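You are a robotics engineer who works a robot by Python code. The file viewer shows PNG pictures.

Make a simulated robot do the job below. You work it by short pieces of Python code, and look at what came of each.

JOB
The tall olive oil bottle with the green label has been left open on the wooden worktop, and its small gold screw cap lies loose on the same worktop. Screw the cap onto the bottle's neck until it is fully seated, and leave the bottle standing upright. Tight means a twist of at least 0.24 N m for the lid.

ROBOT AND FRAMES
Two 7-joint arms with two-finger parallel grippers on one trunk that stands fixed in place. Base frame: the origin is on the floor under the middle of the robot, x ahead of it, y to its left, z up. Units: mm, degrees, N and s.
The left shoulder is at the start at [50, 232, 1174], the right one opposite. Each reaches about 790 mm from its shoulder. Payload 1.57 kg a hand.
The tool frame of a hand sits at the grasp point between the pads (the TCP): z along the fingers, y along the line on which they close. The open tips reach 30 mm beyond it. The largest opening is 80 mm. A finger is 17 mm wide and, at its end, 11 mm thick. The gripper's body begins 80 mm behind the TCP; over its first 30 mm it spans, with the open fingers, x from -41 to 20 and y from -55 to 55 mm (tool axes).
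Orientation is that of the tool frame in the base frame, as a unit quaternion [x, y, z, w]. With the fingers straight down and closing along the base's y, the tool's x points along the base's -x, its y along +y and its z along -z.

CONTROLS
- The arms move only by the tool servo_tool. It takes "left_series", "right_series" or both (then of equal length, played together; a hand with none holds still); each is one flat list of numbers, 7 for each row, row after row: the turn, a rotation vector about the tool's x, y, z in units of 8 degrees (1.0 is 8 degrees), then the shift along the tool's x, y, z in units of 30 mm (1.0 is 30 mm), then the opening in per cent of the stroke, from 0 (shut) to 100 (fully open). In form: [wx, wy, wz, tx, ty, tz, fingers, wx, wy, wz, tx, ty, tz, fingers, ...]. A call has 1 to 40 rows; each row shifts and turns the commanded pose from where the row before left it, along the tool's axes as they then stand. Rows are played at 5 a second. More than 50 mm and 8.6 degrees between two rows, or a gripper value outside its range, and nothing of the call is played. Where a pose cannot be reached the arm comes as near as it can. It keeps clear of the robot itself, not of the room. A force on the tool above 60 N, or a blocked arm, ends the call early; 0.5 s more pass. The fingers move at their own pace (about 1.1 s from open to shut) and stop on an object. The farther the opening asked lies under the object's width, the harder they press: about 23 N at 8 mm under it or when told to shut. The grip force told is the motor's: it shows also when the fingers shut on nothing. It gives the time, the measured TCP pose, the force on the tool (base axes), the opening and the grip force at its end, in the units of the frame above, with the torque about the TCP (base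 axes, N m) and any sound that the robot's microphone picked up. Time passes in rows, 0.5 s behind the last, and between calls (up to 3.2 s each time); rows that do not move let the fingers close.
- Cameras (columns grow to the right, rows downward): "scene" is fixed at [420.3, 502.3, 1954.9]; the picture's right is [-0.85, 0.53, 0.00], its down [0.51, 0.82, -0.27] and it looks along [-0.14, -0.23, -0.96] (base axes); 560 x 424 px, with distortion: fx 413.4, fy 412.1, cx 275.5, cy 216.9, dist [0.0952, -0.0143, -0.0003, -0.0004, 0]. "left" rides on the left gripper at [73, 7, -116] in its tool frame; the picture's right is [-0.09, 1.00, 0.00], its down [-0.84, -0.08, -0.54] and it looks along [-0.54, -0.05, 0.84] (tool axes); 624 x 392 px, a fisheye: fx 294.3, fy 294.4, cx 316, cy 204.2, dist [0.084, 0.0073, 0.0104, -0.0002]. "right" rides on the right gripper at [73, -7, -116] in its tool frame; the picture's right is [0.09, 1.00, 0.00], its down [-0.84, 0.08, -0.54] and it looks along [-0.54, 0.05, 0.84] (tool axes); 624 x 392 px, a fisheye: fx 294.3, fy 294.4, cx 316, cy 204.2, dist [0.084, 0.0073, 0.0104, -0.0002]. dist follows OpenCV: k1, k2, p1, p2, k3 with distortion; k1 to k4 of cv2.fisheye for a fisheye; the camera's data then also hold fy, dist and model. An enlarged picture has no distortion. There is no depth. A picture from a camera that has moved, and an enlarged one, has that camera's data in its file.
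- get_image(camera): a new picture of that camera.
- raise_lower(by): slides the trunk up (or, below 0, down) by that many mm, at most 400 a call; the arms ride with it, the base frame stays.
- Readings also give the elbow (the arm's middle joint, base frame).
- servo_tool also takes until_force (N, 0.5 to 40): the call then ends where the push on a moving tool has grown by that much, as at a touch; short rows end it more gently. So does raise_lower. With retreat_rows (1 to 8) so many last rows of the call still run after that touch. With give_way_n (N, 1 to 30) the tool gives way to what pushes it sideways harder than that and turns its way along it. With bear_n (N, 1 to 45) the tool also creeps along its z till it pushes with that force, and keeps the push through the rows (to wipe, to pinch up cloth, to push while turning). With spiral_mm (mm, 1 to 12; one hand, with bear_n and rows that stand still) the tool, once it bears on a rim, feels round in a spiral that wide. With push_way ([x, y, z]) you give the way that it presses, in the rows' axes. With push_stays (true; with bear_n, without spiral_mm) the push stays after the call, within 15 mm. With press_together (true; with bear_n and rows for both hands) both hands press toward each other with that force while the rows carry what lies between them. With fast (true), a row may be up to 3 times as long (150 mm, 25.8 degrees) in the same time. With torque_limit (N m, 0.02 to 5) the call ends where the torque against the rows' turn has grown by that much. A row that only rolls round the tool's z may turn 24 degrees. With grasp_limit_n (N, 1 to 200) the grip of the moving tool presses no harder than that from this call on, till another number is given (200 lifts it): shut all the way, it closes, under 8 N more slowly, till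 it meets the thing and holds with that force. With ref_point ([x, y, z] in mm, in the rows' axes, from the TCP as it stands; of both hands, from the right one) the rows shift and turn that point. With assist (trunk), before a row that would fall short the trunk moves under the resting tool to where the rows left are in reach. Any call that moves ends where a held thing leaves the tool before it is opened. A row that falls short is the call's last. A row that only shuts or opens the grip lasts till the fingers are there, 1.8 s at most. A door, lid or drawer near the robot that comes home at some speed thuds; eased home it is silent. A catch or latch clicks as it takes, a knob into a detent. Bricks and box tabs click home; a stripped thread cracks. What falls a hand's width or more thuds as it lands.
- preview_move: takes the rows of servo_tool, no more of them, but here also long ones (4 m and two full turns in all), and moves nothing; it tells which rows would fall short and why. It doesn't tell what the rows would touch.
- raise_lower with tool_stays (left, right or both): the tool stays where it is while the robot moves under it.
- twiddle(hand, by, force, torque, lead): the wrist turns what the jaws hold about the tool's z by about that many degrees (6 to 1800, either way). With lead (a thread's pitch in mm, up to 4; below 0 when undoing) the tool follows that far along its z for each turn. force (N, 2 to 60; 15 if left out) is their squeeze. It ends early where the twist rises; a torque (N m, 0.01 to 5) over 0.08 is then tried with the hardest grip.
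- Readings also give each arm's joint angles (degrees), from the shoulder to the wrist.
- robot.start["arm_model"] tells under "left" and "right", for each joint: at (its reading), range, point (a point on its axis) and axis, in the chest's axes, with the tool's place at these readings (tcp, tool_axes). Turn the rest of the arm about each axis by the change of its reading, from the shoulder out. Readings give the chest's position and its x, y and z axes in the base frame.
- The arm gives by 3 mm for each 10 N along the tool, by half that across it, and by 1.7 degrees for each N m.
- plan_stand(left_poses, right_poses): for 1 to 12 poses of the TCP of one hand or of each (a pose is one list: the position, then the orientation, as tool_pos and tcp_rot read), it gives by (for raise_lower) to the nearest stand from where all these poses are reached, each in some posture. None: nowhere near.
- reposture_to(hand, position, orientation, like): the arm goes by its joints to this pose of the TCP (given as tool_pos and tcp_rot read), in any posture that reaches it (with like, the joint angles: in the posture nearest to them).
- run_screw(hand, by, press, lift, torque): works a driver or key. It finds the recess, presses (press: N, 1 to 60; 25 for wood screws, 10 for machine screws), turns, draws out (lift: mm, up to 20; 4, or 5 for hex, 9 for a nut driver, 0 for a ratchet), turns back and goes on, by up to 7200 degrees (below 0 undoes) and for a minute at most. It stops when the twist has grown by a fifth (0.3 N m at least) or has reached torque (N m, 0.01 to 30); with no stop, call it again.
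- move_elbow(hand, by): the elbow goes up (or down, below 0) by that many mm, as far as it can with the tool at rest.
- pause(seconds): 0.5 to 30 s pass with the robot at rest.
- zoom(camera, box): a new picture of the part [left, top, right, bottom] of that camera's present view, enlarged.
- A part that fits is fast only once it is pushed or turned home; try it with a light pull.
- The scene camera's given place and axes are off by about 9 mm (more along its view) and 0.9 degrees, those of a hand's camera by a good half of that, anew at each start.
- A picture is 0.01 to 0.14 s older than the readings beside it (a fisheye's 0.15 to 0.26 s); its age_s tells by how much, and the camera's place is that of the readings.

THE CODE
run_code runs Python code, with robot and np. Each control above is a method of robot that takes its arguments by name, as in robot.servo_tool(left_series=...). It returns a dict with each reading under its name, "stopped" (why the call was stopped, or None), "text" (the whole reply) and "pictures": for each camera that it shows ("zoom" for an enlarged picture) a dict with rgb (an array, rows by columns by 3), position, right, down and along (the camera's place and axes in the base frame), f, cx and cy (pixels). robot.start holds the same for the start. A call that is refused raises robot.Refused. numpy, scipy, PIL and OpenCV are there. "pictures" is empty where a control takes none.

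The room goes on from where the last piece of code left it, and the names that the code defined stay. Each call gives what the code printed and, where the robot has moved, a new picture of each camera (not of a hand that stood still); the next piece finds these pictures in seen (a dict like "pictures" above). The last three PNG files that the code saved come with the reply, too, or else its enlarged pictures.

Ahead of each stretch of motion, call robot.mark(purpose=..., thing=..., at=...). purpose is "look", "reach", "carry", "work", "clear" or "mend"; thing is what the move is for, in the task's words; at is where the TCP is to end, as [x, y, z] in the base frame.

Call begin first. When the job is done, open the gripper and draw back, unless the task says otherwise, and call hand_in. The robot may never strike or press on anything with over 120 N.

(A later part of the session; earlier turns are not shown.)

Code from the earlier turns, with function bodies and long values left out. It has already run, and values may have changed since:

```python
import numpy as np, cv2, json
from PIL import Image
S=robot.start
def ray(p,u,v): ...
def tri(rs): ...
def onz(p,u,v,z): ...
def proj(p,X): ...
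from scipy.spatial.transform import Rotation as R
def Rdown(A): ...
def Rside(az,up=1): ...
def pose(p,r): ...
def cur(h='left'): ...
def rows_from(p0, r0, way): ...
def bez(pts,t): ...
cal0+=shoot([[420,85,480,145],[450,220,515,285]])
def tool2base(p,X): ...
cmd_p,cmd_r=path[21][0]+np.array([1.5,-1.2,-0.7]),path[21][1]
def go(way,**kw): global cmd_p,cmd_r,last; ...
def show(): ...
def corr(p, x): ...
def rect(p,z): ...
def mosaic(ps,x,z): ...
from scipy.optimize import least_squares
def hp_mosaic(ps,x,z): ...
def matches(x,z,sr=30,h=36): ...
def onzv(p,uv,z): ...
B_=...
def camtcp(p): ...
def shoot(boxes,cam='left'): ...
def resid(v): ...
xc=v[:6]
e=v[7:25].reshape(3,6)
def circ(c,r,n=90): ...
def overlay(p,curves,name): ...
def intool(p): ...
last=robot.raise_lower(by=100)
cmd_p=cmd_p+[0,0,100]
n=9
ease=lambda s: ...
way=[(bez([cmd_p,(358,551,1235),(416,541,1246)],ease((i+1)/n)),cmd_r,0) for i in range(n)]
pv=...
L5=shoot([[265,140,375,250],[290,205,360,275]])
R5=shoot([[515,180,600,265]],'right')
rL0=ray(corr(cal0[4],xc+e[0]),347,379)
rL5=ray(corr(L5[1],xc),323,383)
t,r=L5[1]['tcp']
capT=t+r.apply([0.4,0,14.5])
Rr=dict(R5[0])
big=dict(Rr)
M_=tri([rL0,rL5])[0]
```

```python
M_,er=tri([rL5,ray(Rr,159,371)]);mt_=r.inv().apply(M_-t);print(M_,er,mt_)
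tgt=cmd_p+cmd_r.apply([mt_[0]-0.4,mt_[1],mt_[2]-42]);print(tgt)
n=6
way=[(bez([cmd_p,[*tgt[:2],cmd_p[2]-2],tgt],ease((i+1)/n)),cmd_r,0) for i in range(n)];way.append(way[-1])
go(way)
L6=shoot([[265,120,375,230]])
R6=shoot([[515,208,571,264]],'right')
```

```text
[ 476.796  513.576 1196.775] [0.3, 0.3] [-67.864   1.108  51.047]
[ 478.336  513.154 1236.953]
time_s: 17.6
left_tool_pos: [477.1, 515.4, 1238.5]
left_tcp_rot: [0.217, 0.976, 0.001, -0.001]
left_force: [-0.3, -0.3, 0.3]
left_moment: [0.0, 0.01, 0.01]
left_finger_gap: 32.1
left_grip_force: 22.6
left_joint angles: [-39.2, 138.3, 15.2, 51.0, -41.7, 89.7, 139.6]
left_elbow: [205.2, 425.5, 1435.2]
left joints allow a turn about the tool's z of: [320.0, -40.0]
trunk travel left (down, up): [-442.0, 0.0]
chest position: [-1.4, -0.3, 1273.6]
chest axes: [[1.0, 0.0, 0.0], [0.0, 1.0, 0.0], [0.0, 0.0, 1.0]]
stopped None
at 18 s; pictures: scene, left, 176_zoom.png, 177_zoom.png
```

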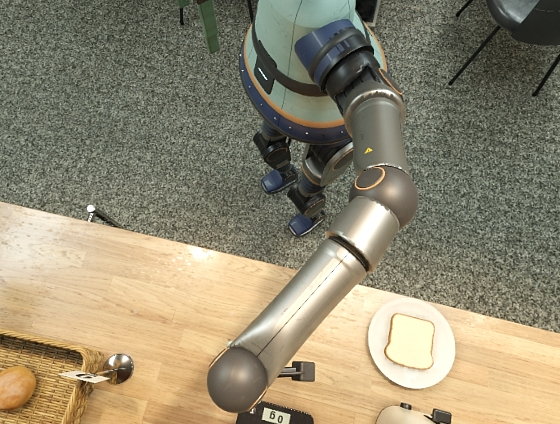

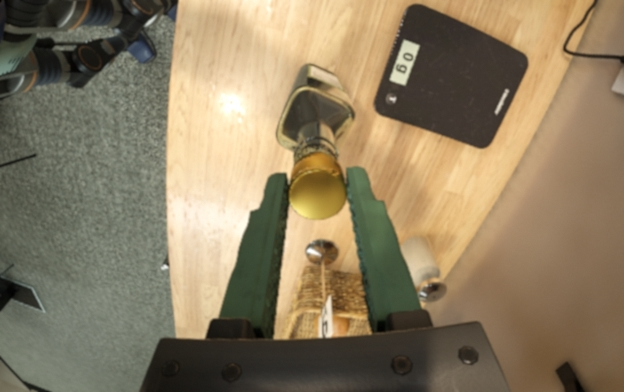

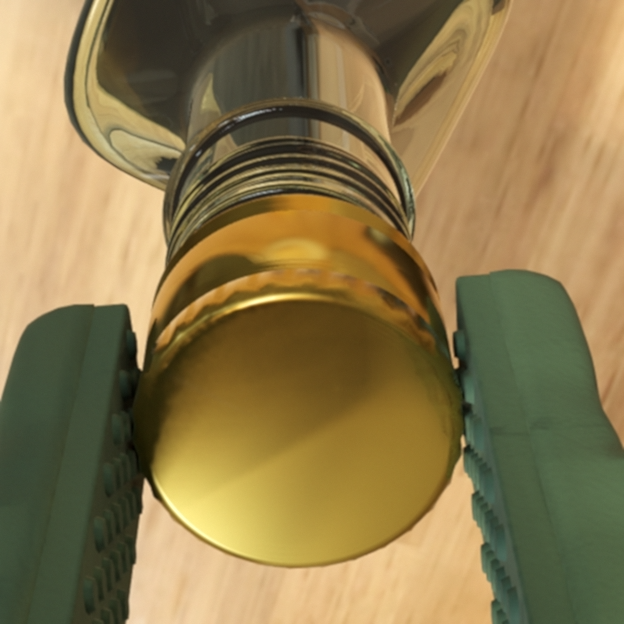

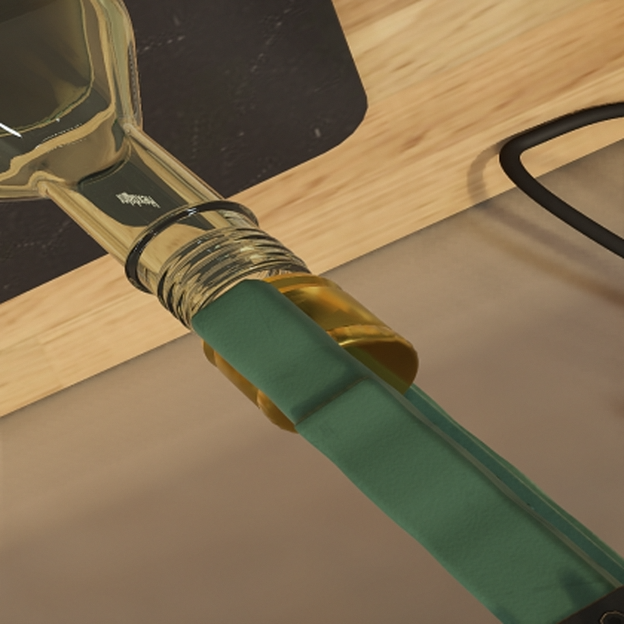

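```python
def up(p,k=2):
    b=dict(p);b['rgb']=cv2.resize(p['rgb'],None,fx=k,fy=k,interpolation=cv2.INTER_CUBIC);b['f']=p['f']*k;b['cx']=(p['cx']+.5)*k-.5;b['cy']=(p['cy']+.5)*k-.5;return b
t,r=L6[0]['tcp'];print(t,r.inv().apply(M_-t),(cmd_r.inv()*r).as_rotvec(degrees=True))
Rr6=dict(R6[0]);Rr6['position']=Rr6['position']+[-6,2,0]
capT=t+r.apply([0.4,0,14.5])
cv=[circ(capT,14.8),circ(capT-[0,0,21.5],15.6),circ([*capT[:2],M_[2]-21.5],15.3)]
overlay(up(Rr6),cv,'a.png');overlay(up(corr(L6[0],xc)),cv,'b.png')
overlay(corr(L5[1],xc),[circ(M_,10.5),circ(M_,13.0),circ(M_-[0,0,21.5],15.3)],'c.png')
```

```text
[ 477.402  513.785 1238.459] [ 0.5   -0.505 41.682] [-0.081 -0.054  0.075]
at 18 s; pictures: a.png, b.png, c.png
```

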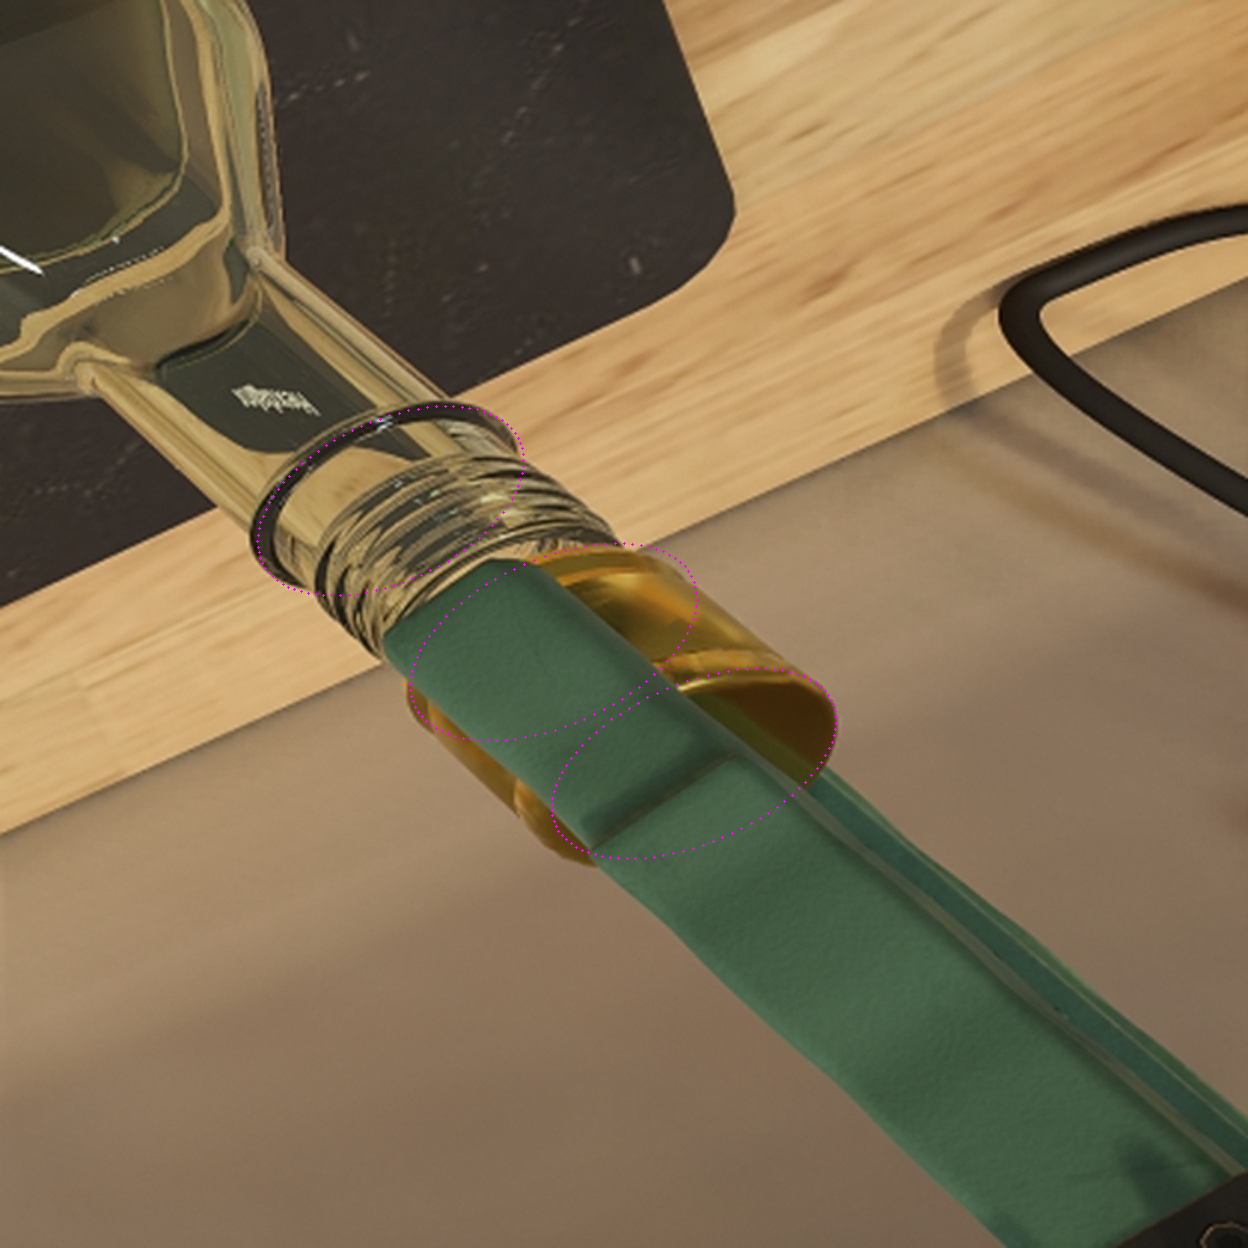

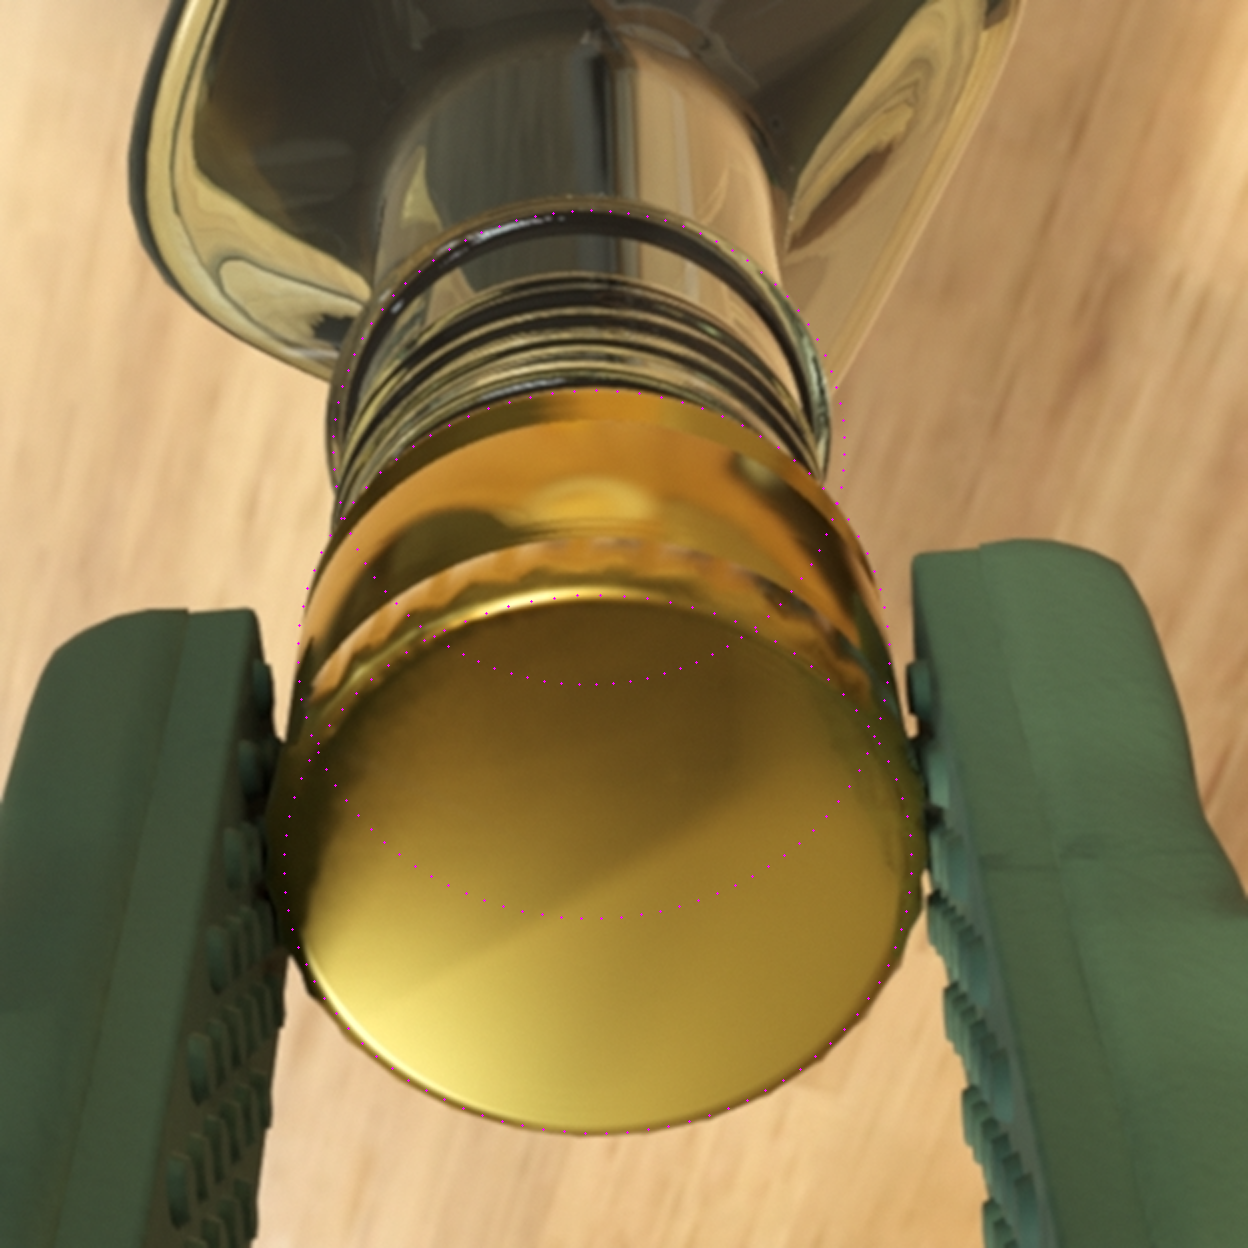

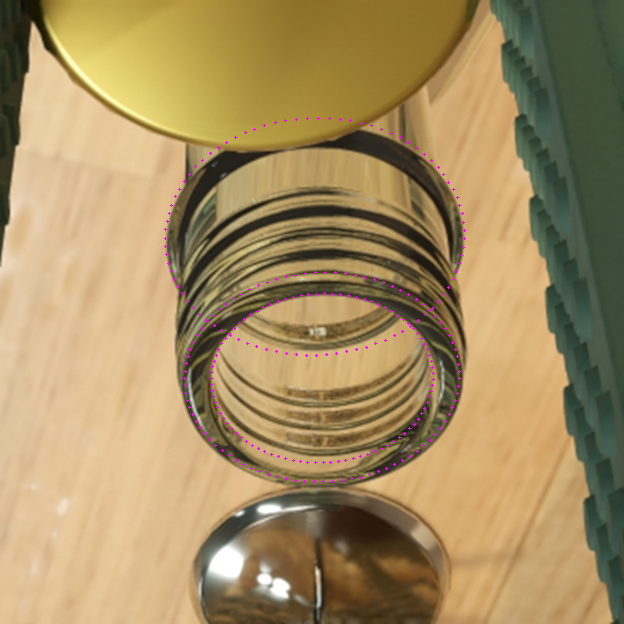

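```python
def upright(p,c,w=30,z0=1140,z1=1240,s=10):
    d=np.array([*(np.array(c[:2])-p['position'][:2]),0]);d/=np.linalg.norm(d);lat=np.array([d[1],-d[0],0])
    a=np.arange(-w,w,1/s);zz=np.arange(z1,z0,-1/s);Aa,Z=np.meshgrid(a,zz)
    G=np.array([c[0],c[1],0])+Aa[...,None]*lat+Z[...,None]*np.array([0,0,1])
    uv=proj(p,G.reshape(-1,3)).reshape(*Aa.shape,2).astype(np.float32)
    return cv2.remap(p['rgb'],uv[...,0],uv[...,1],cv2.INTER_CUBIC),lat
i1,l1=upright(Rr6,M_);i2,l2=upright(corr(L6[0],xc),M_)
print(l1,l2,r.inv().apply(l1),r.inv().apply(l2))
Image.fromarray(np.hstack([i1,i2])).save('a.png')
```

```text
[ 0.859 -0.512  0.   ] [-0.488 -0.873  0.   ] [-0.995 -0.1    0.001] [ 0.072 -0.997 -0.001]
at 18 s; pictures: a.png
```

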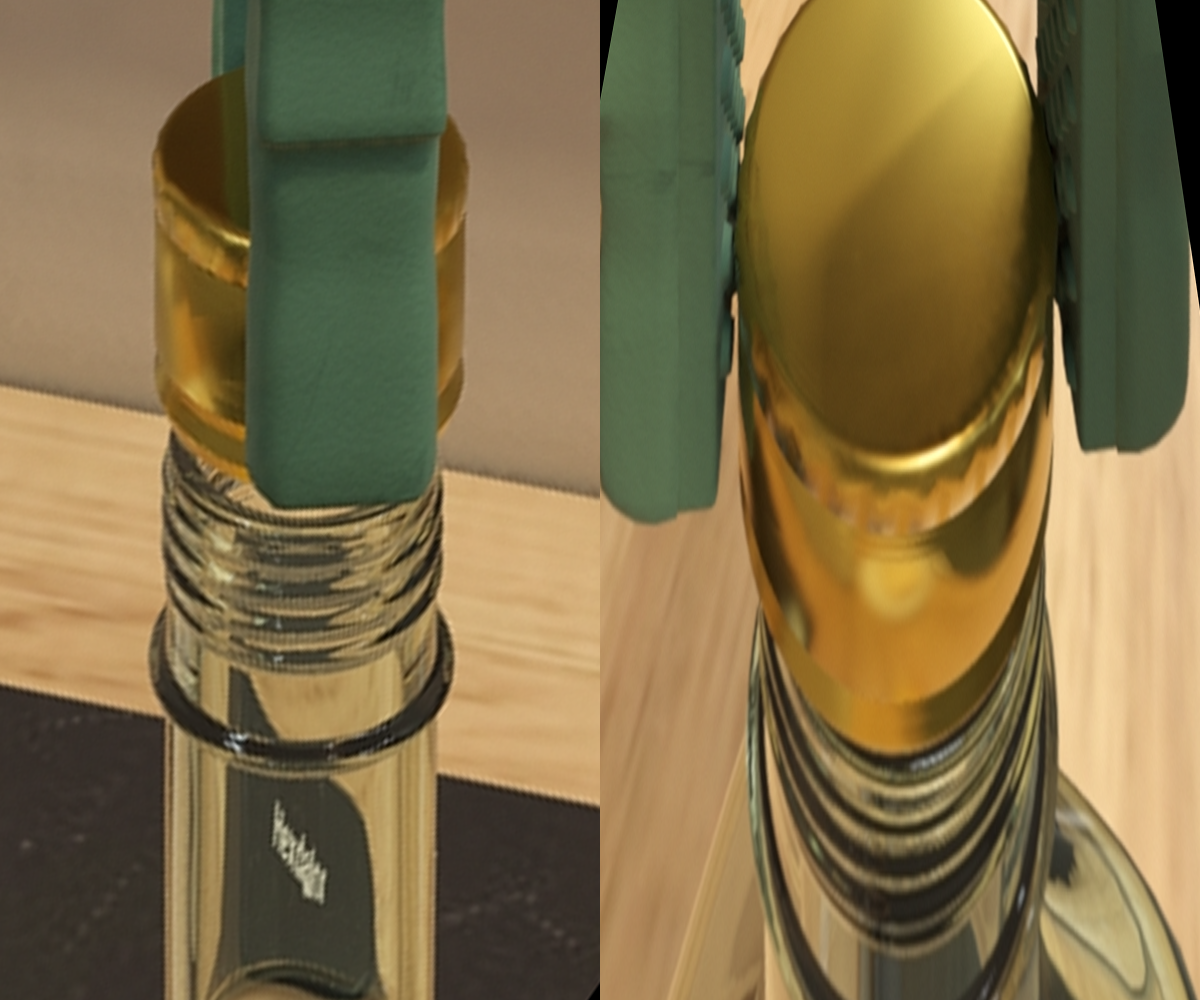

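```python
B0=shoot([[460,150,560,250]],'right')[0]
robot.mark(purpose='carry',thing='gold screw cap',at=[477,513,1218])
rows=[0,0,0,0.9/30,-0.7/30,2.5/30,0]+[0,0,0,0,0,2.5/30,0]*2+[0,0,0,0,0,1.5/30,0]*13
last=robot.servo_tool(left_series=rows,until_force=3);show()
R7=shoot([[515,208,571,264]],'right');Rr7=dict(R7[0]);Rr7['position']=Rr7['position']+[-6,2,0]
L7=shoot([[265,120,375,230]]);print(L7[0]['tcp'][0])
Image.fromarray(np.hstack([upright(Rr7,M_)[0],upright(corr(L7[0],xc),M_)[0]])).save('a.png')
```

```text
time_s: 20.8
left_tool_pos: [476.2, 512.9, 1216.6]
left_tcp_rot: [0.217, 0.976, 0.001, -0.001]
left_force: [-1.2, -0.8, 0.1]
left_moment: [0.03, 0.02, 0.03]
left_finger_gap: 32.1
left_grip_force: 22.4
left_joint angles: [-39.4, 137.1, 14.4, 54.6, -42.1, 86.2, 140.7]
left_elbow: [202.0, 428.7, 1429.4]
left joints allow a turn about the tool's z of: [320.0, -40.0]
trunk travel left (down, up): [-442.0, 0.0]
chest position: [-1.4, -0.2, 1273.6]
chest axes: [[1.0, 0.0, 0.0], [0.0, 1.0, -0.0001], [0.0, 0.0001, 1.0]]
stopped in row 13 (left hand): the force on the tool changed by as much as was asked; the commanded pose now lies on the row's line, as far along as the tool got
stopped stopped in row 13 (left hand): the force on the tool changed by as much as was asked; the commanded pose now lies on the row's line, as far along as the tool got
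[ 475.687  513.486 1216.21 ]
at 21 s; pictures: scene, left, a.png
```

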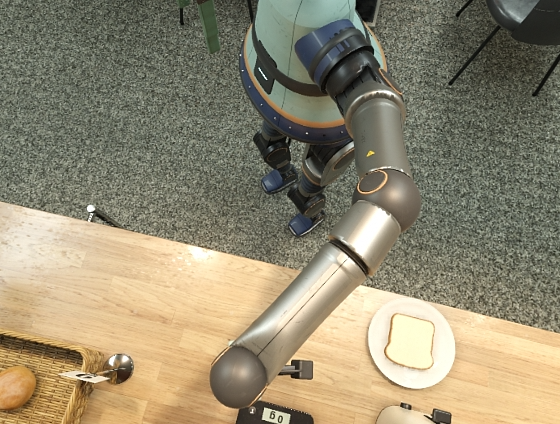

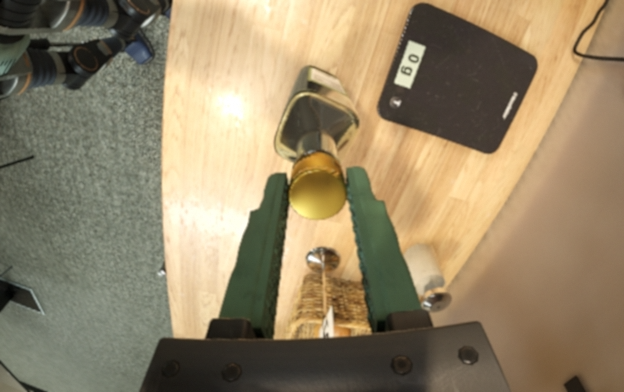

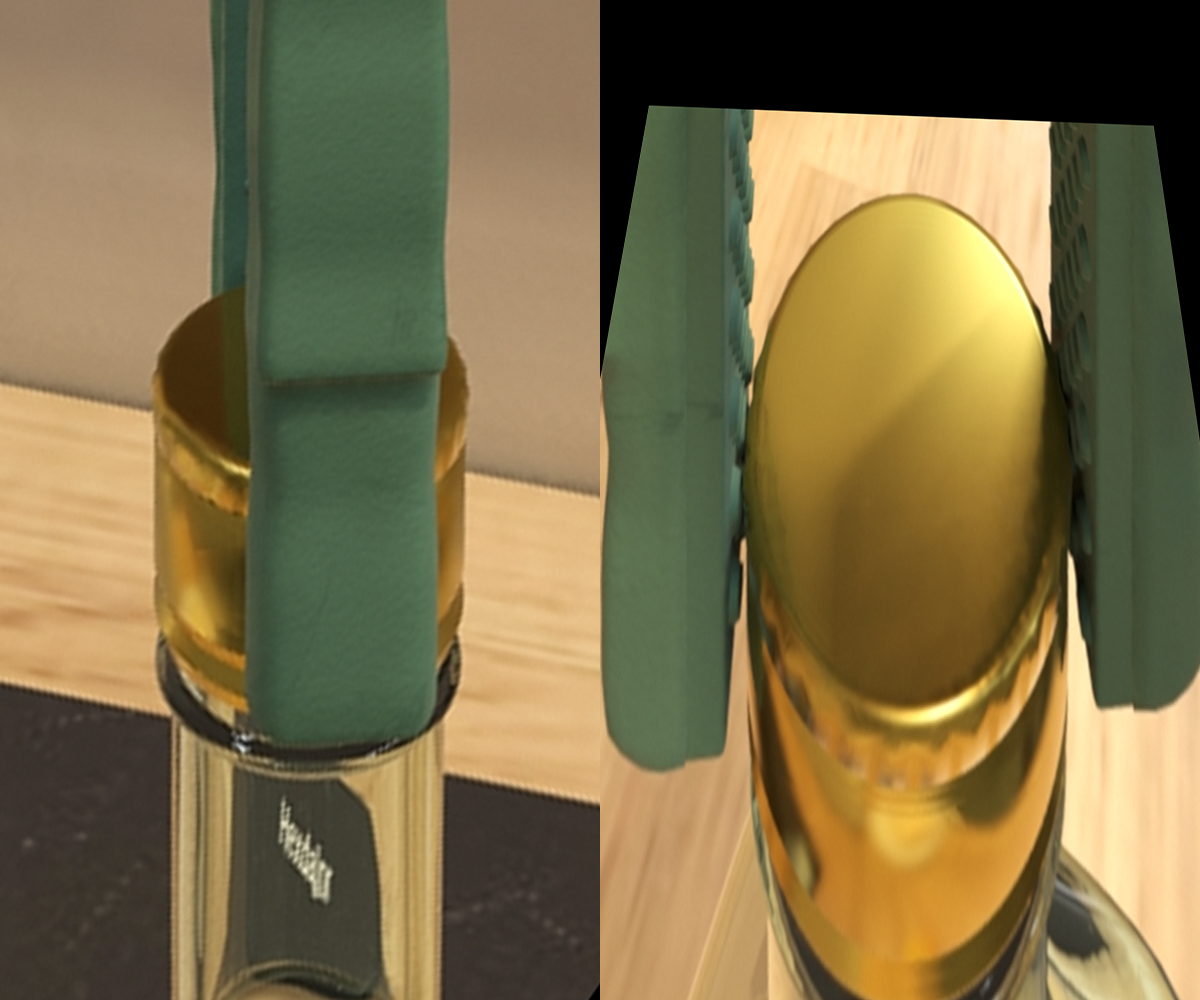

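```python
robot.mark(purpose='work',thing='gold screw cap',at=[476,513,1213])
rows=[0,0,0.5,0.7/30,0,0,0]+[0,0,1,0,0,0,0]*36
print(robot.preview_move(left_series=rows)['text'])
last=robot.servo_tool(left_series=rows,bear_n=12,torque_limit=0.13,ref_point=[0.8,0,25]);show()
def yaw():
    x=cur()[1].apply([1,0,0]);return np.degrees(np.arctan2(x[1],x[0]))
def check():
    global Rr_,L_,B_
    Rr_=dict(shoot([[515,208,571,264]],'right')[0]);Rr_['position']=Rr_['position']+[-6,2,0]
    L_=shoot([[265,120,375,230]])[0];print(L_['tcp'][0],'yaw',yaw())
    B_=shoot([[460,150,560,250]],'right')[0]
    Image.fromarray(np.hstack([upright(Rr7,M_)[0],upright(Rr_,M_)[0]])).save('a.png')
    Image.fromarray(np.hstack([B0['rgb'],B_['rgb']])).save('b.png')
    Image.fromarray(np.hstack([L7[0]['rgb'],L_['rgb']])).save('c.png')
check()
```

```text
every row is in reach
time_s: 29.5
left_tool_pos: [475.1, 512.5, 1215.1]
left_tcp_rot: [-0.438, 0.899, 0.0, 0.002]
left_force: [-1.0, -0.8, 1.2]
left_moment: [-0.02, -0.01, -0.03]
left_finger_gap: 32.1
left_grip_force: 21.9
left_joint angles: [-45.8, 127.2, 39.7, 55.9, -62.5, 94.0, -135.4]
left_elbow: [194.3, 456.8, 1395.2]
left joints allow a turn about the tool's z of: [40.0, -320.0]
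trunk travel left (down, up): [-442.0, 0.0]
chest position: [-1.6, -0.5, 1273.4]
chest axes: [[1.0, 0.0, 0.0002], [0.0, 1.0, 0.0002], [-0.0002, -0.0002, 1.0]]
stopped in row 37 (left hand): the torque grew by the amount asked; the commanded pose is now the measured one
stopped stopped in row 37 (left hand): the torque grew by the amount asked; the commanded pose is now the measured one
[ 474.587  511.315 1213.531] yaw -128.04839021057984
at 30 s; pictures: scene, left, a.png, b.png, c.png
```

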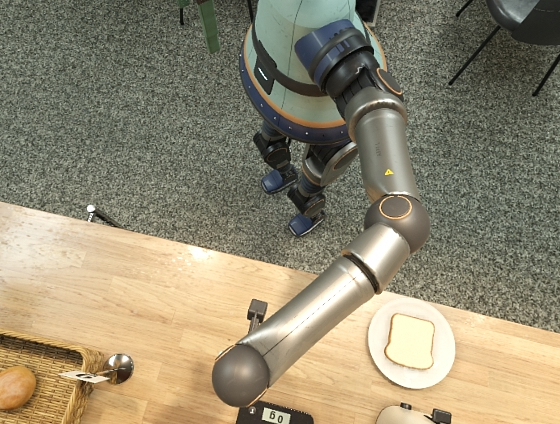

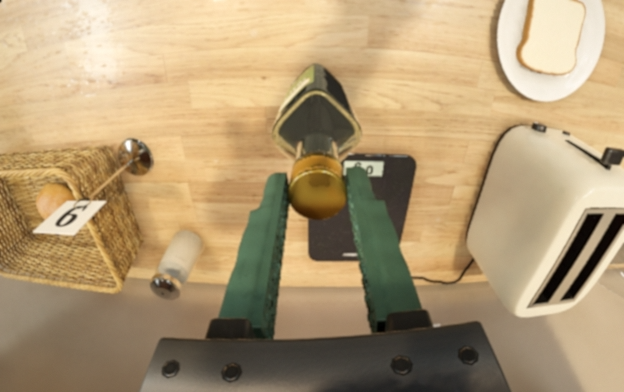

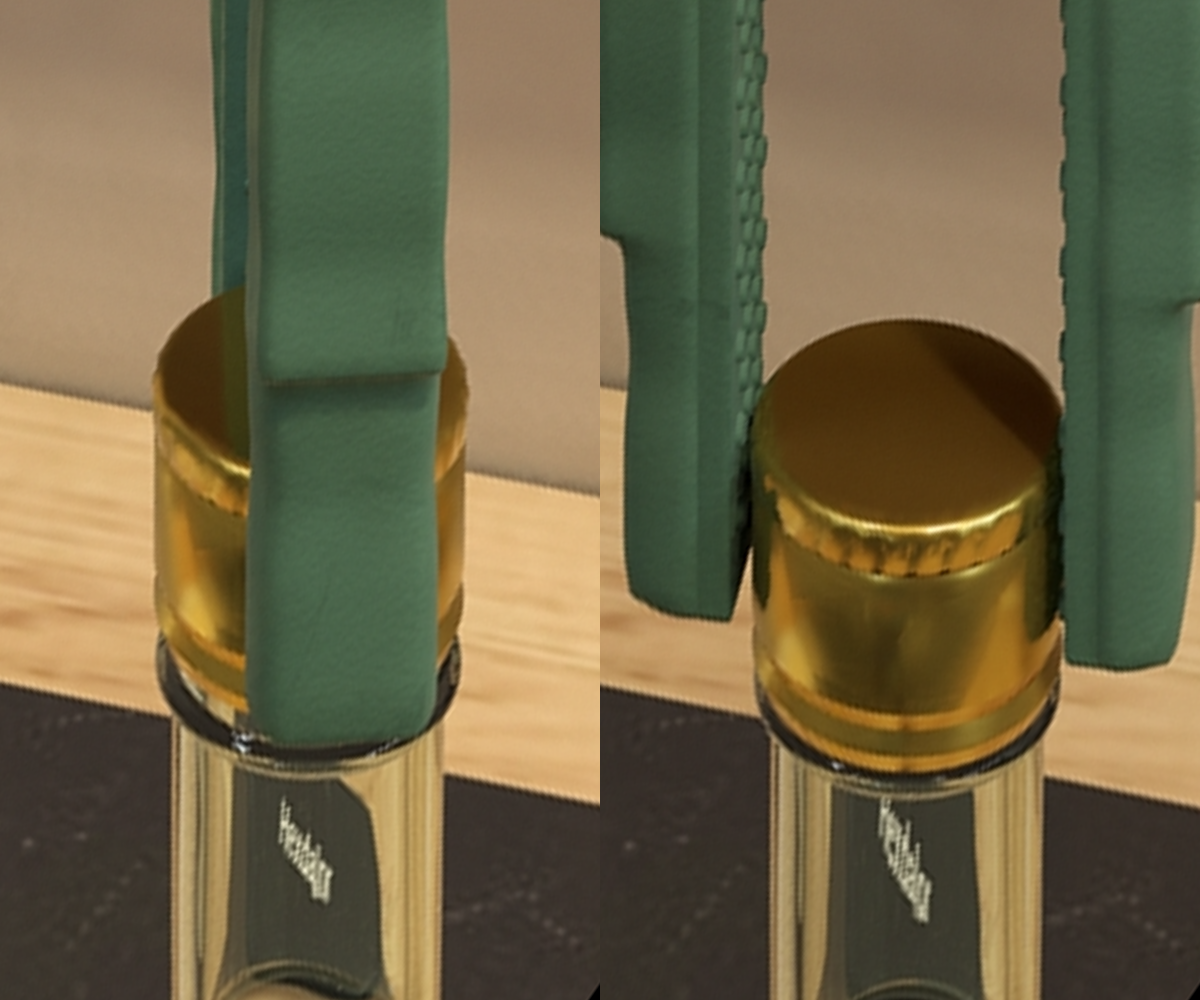

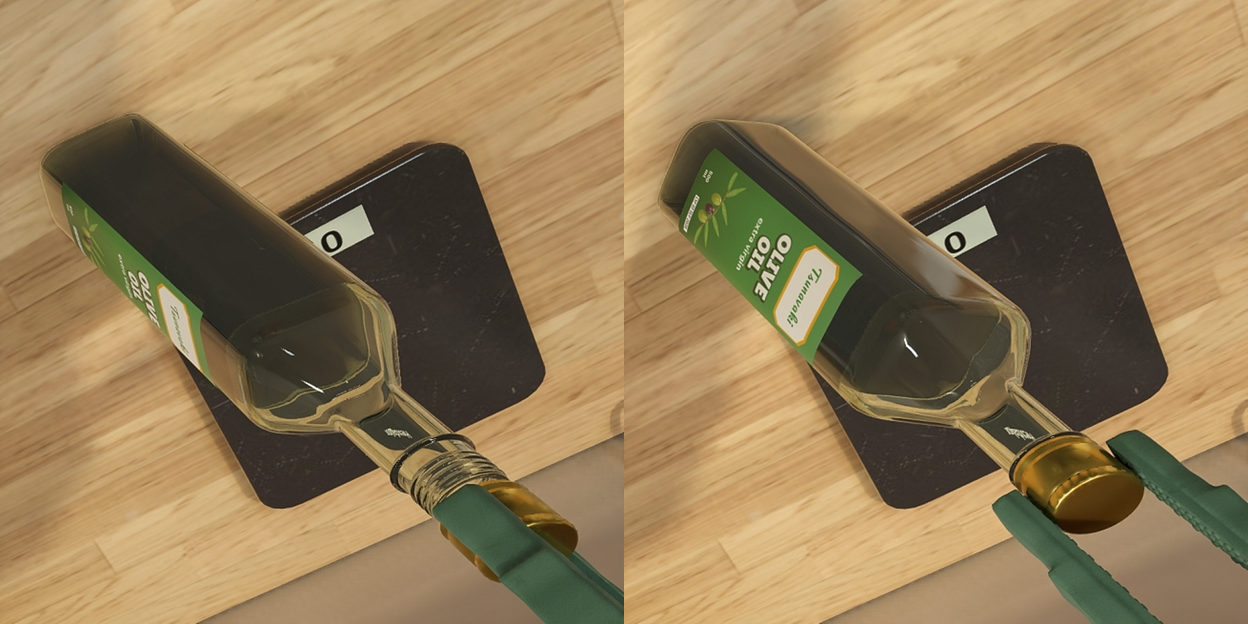

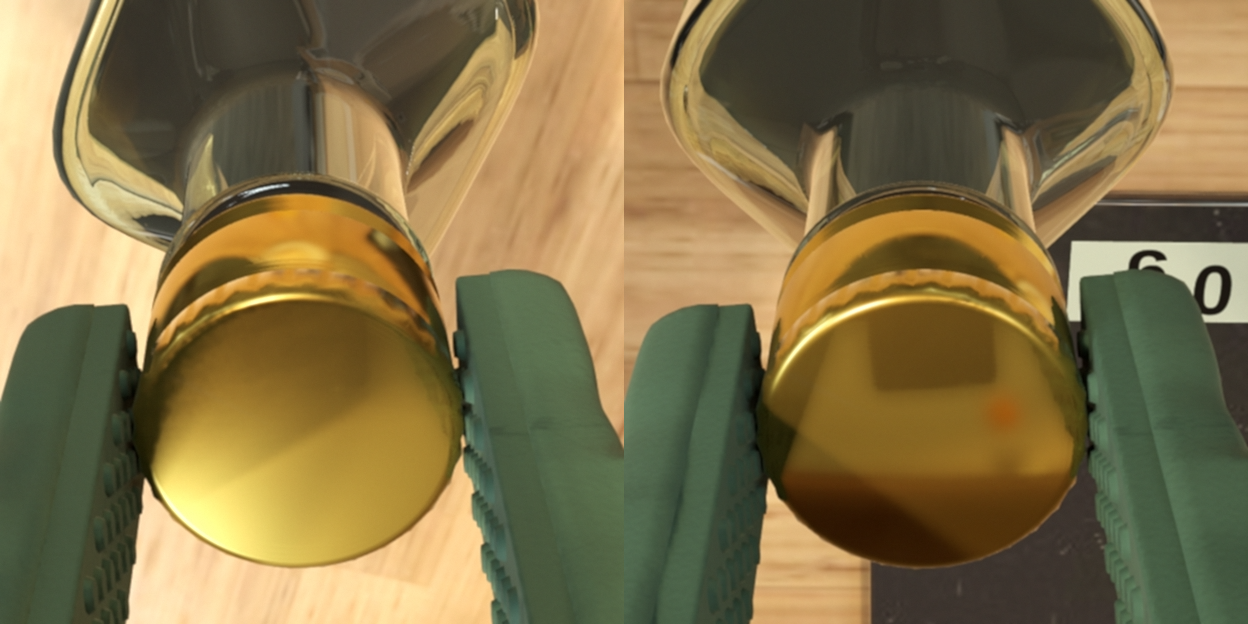

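```python
def fix(p):
    q=dict(p);q['position']=q['position']+[-6,2,0];return q
Bb=shoot([[455,145,525,215]],'right')[0]
u0=upright(fix(B0),M_,w=55,z0=865,z1=1235,s=3.4)[0];u1=upright(fix(B_),M_,w=55,z0=865,z1=1235,s=3.4)[0]
Image.fromarray(np.hstack([u0,u1])).save('a.png')
Lb=shoot([[255,50,380,175]])[0]
Image.fromarray(Lb['rgb']).save('b.png')
# base region on the worktop plane
def topv(p,z,c,w=70,s=5):
    a=np.arange(-w,w,1/s);Xg,Yg=np.meshgrid(c[0]+a,c[1]-a)
    uv=proj(p,np.stack([Xg,Yg,0*Xg+z],-1).reshape(-1,3)).reshape(*Xg.shape,2).astype(np.float32)
    return cv2.remap(p['rgb'],uv[...,0],uv[...,1],cv2.INTER_CUBIC)
Image.fromarray(np.hstack([topv(fix(B0),912,M_),topv(fix(B_),912,M_)])).save('c.png')
print(B0['position'],B_['position'])
```

```text
[ 206.3   48.2 1570.7] [ 206.1   47.8 1570.9]
at 30 s; pictures: a.png, b.png, c.png
```

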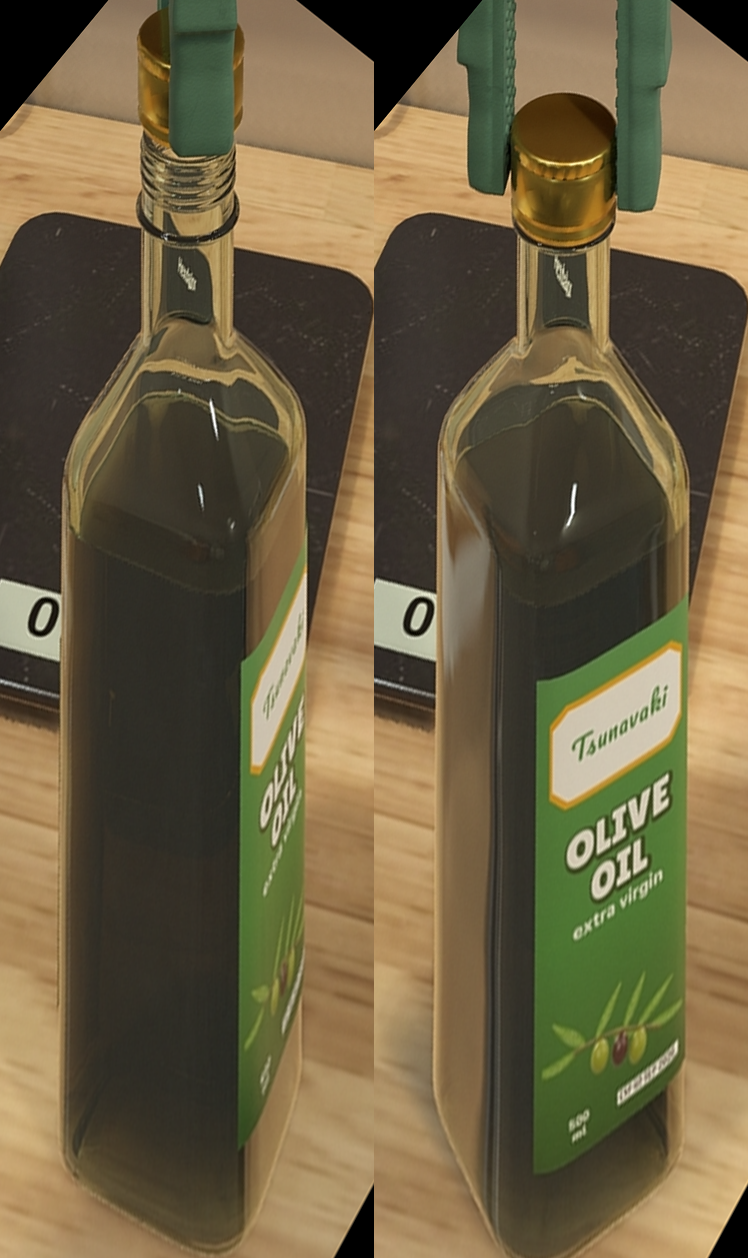

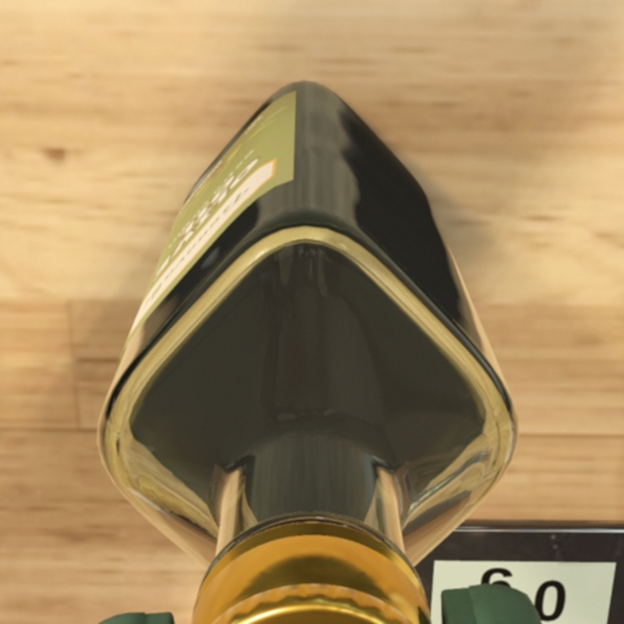

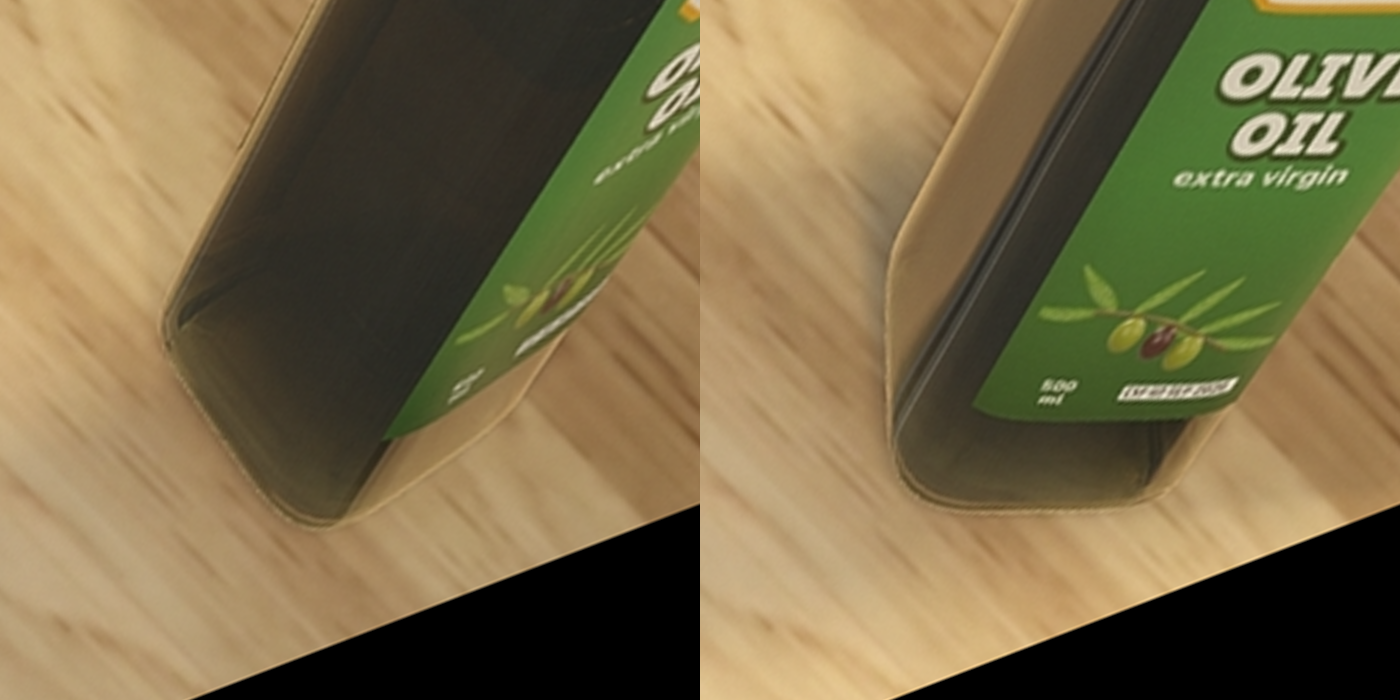

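```python
def Rgrip(az,pitch):
    a,p=np.radians([az,pitch]);z=np.array([np.cos(a)*np.cos(p),np.sin(a)*np.cos(p),-np.sin(p)]);x=np.array([np.cos(a)*np.sin(p),np.sin(a)*np.sin(p),np.cos(p)])
    return R.from_matrix(np.stack([x,np.cross(z,x),z],1))
for P_ in [(420,380),(430,360),(440,345),(460,330),(450,320),(470,300)]:
    print(P_,'edge',round((sum(P_)-675)/1.414),'move',round(np.hypot(P_[0]-475,P_[1]-512)),[(az,pt) for az in (50,60,70,80,90) for pt in (5,15,25) if robot.plan_stand(right_poses=[pose((*P_,1075),Rgrip(az,pt))])['by']==0])
print(last['right_joint angles'],last['right_tool_pos'],last['right_tcp_rot'])
```

```text
(420, 380) edge 88 move 143 []
(430, 360) edge 81 move 159 []
(440, 345) edge 78 move 171 []
(460, 330) edge 81 move 183 []
(450, 320) edge 67 move 194 []
(470, 300) edge 67 move 212 []
[151.4, -6.5, -93.4, 52.7, -31.4, 115.2, -108.4] [279.4, 55.4, 1455.6] [0.001, 1.0, 0.001, 0.0]
at 30 s; pictures: scene
```

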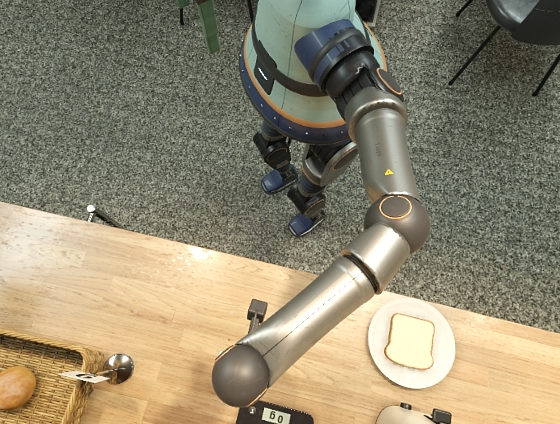

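```python
AM=S['arm_model']
def fk(h,q):
    m=AM[h];Rm=R.identity();T=np.zeros(3);pts=[]
    for i in range(7):
        p=np.array(m['point'][i]);pts.append(Rm.apply(p)+T)
        Ri=R.from_rotvec(np.array(m['axis'][i])*(q[i]-m['at'][i]),degrees=True)
        T=T+Rm.apply(p-Ri.apply(p));Rm=Rm*Ri
    return Rm.apply(m['tcp'])+T,Rm*R.from_matrix(np.array(m['tool_axes']).T),pts
print(fk('left',last['left_joint angles'])[0]+last['chest position'])
def ik(h,p,r,cz,q0):
    lo,hi=np.array(AM[h]['range']).T
    def f(q):
        a,b,_=fk(h,q);return np.r_[a+[0,0,cz]-p,3*(b.inv()*r).as_rotvec(degrees=True),0.002*(q-q0)]
    s=least_squares(f,np.clip(q0,lo+1.1,hi-1.1),bounds=(lo+1,hi-1));return s.x,np.linalg.norm(s.fun[:6])
for P_ in [(420,380),(440,345),(470,300)]:
    for az in (65,80):
        q,er=ik('right',np.array([*P_,1075.]),Rgrip(az,10),1273,np.array([70,-15,-90,45,0,10,0.]))
        print(P_,az,q.round(0),round(er,1),robot.plan_stand(right_poses=[pose((*P_,1075),Rgrip(az,10))])['by'],
          robot.plan_stand(right_poses=[pose((*P_,1075),Rgrip(az,10))],left_poses=[pose((*P_,1225),Rdown(-60))])['by'])
```

```text
[ 473.838  511.985 1213.661]
(420, 380) 65 [  60.  -22.  -90.   60.  -10.  -17. -107.] 15.4 None None
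(420, 380) 80 [ 64. -22. -90.  52. -61.   5. -55.] 12.9 -100.0 -100.0
(440, 345) 65 [  79.  -22. -113.   61.  -27.  -23.  -57.] 0.0 -100.0 0.0
(440, 345) 80 [ 64. -19. -87.  51. -47.   9. -71.] 0.0 -100.0 0.0
(470, 300) 65 [  85.  -15. -119.   67.  -37.  -23.  -41.] 0.0 -100.0 0.0
(470, 300) 80 [ 64. -11. -85.  56. -44.  13. -74.] 0.0 -100.0 0.0
at 30 s; pictures: scene
```

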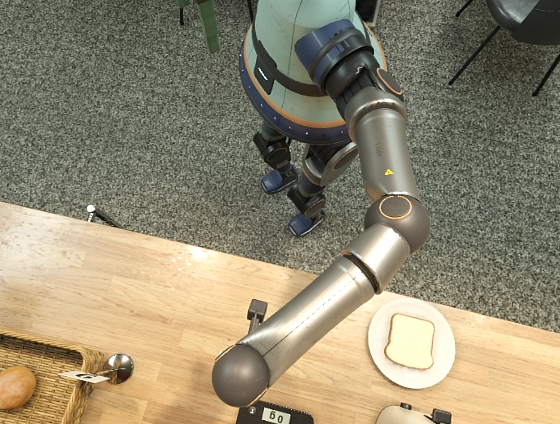

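```python
cmd_p=np.array([475.0,511.8,1213.5]);cmd_r=cur()[1];A_=yaw()
robot.mark(purpose='carry',thing='olive oil bottle',at=[450,340,1227])
way=[(cmd_p+[0,0,dz],Rdown(A_),0) for dz in (2,5,9,13,14,14,14)]
go(way)
check()
```

```text
time_s: 31.0
left_tool_pos: [476.3, 513.4, 1224.5]
left_tcp_rot: [-0.439, 0.898, -0.001, -0.002]
left_force: [-0.5, 0.0, -7.3]
left_mean force: [0.03, -0.16, -7.72]
left_moment: [0.02, 0.01, -0.02]
left_finger_gap: 32.1
left_grip_force: 22.1
left_joint angles: [-45.8, 128.5, 39.8, 53.4, -61.7, 95.6, -136.4]
left_elbow: [198.3, 458.6, 1398.9]
left joints allow a turn about the tool's z of: [30.0, -320.0]
trunk travel left (down, up): [-442.0, 0.0]
chest position: [-0.9, 0.2, 1273.6]
chest axes: [[1.0, 0.0, -0.0005], [0.0, 1.0, -0.0005], [0.0005, 0.0005, 1.0]]
stopped None
[ 475.778  513.044 1224.348] yaw -127.8953032287852
at 31 s; pictures: scene, left, a.png, b.png, c.png
```

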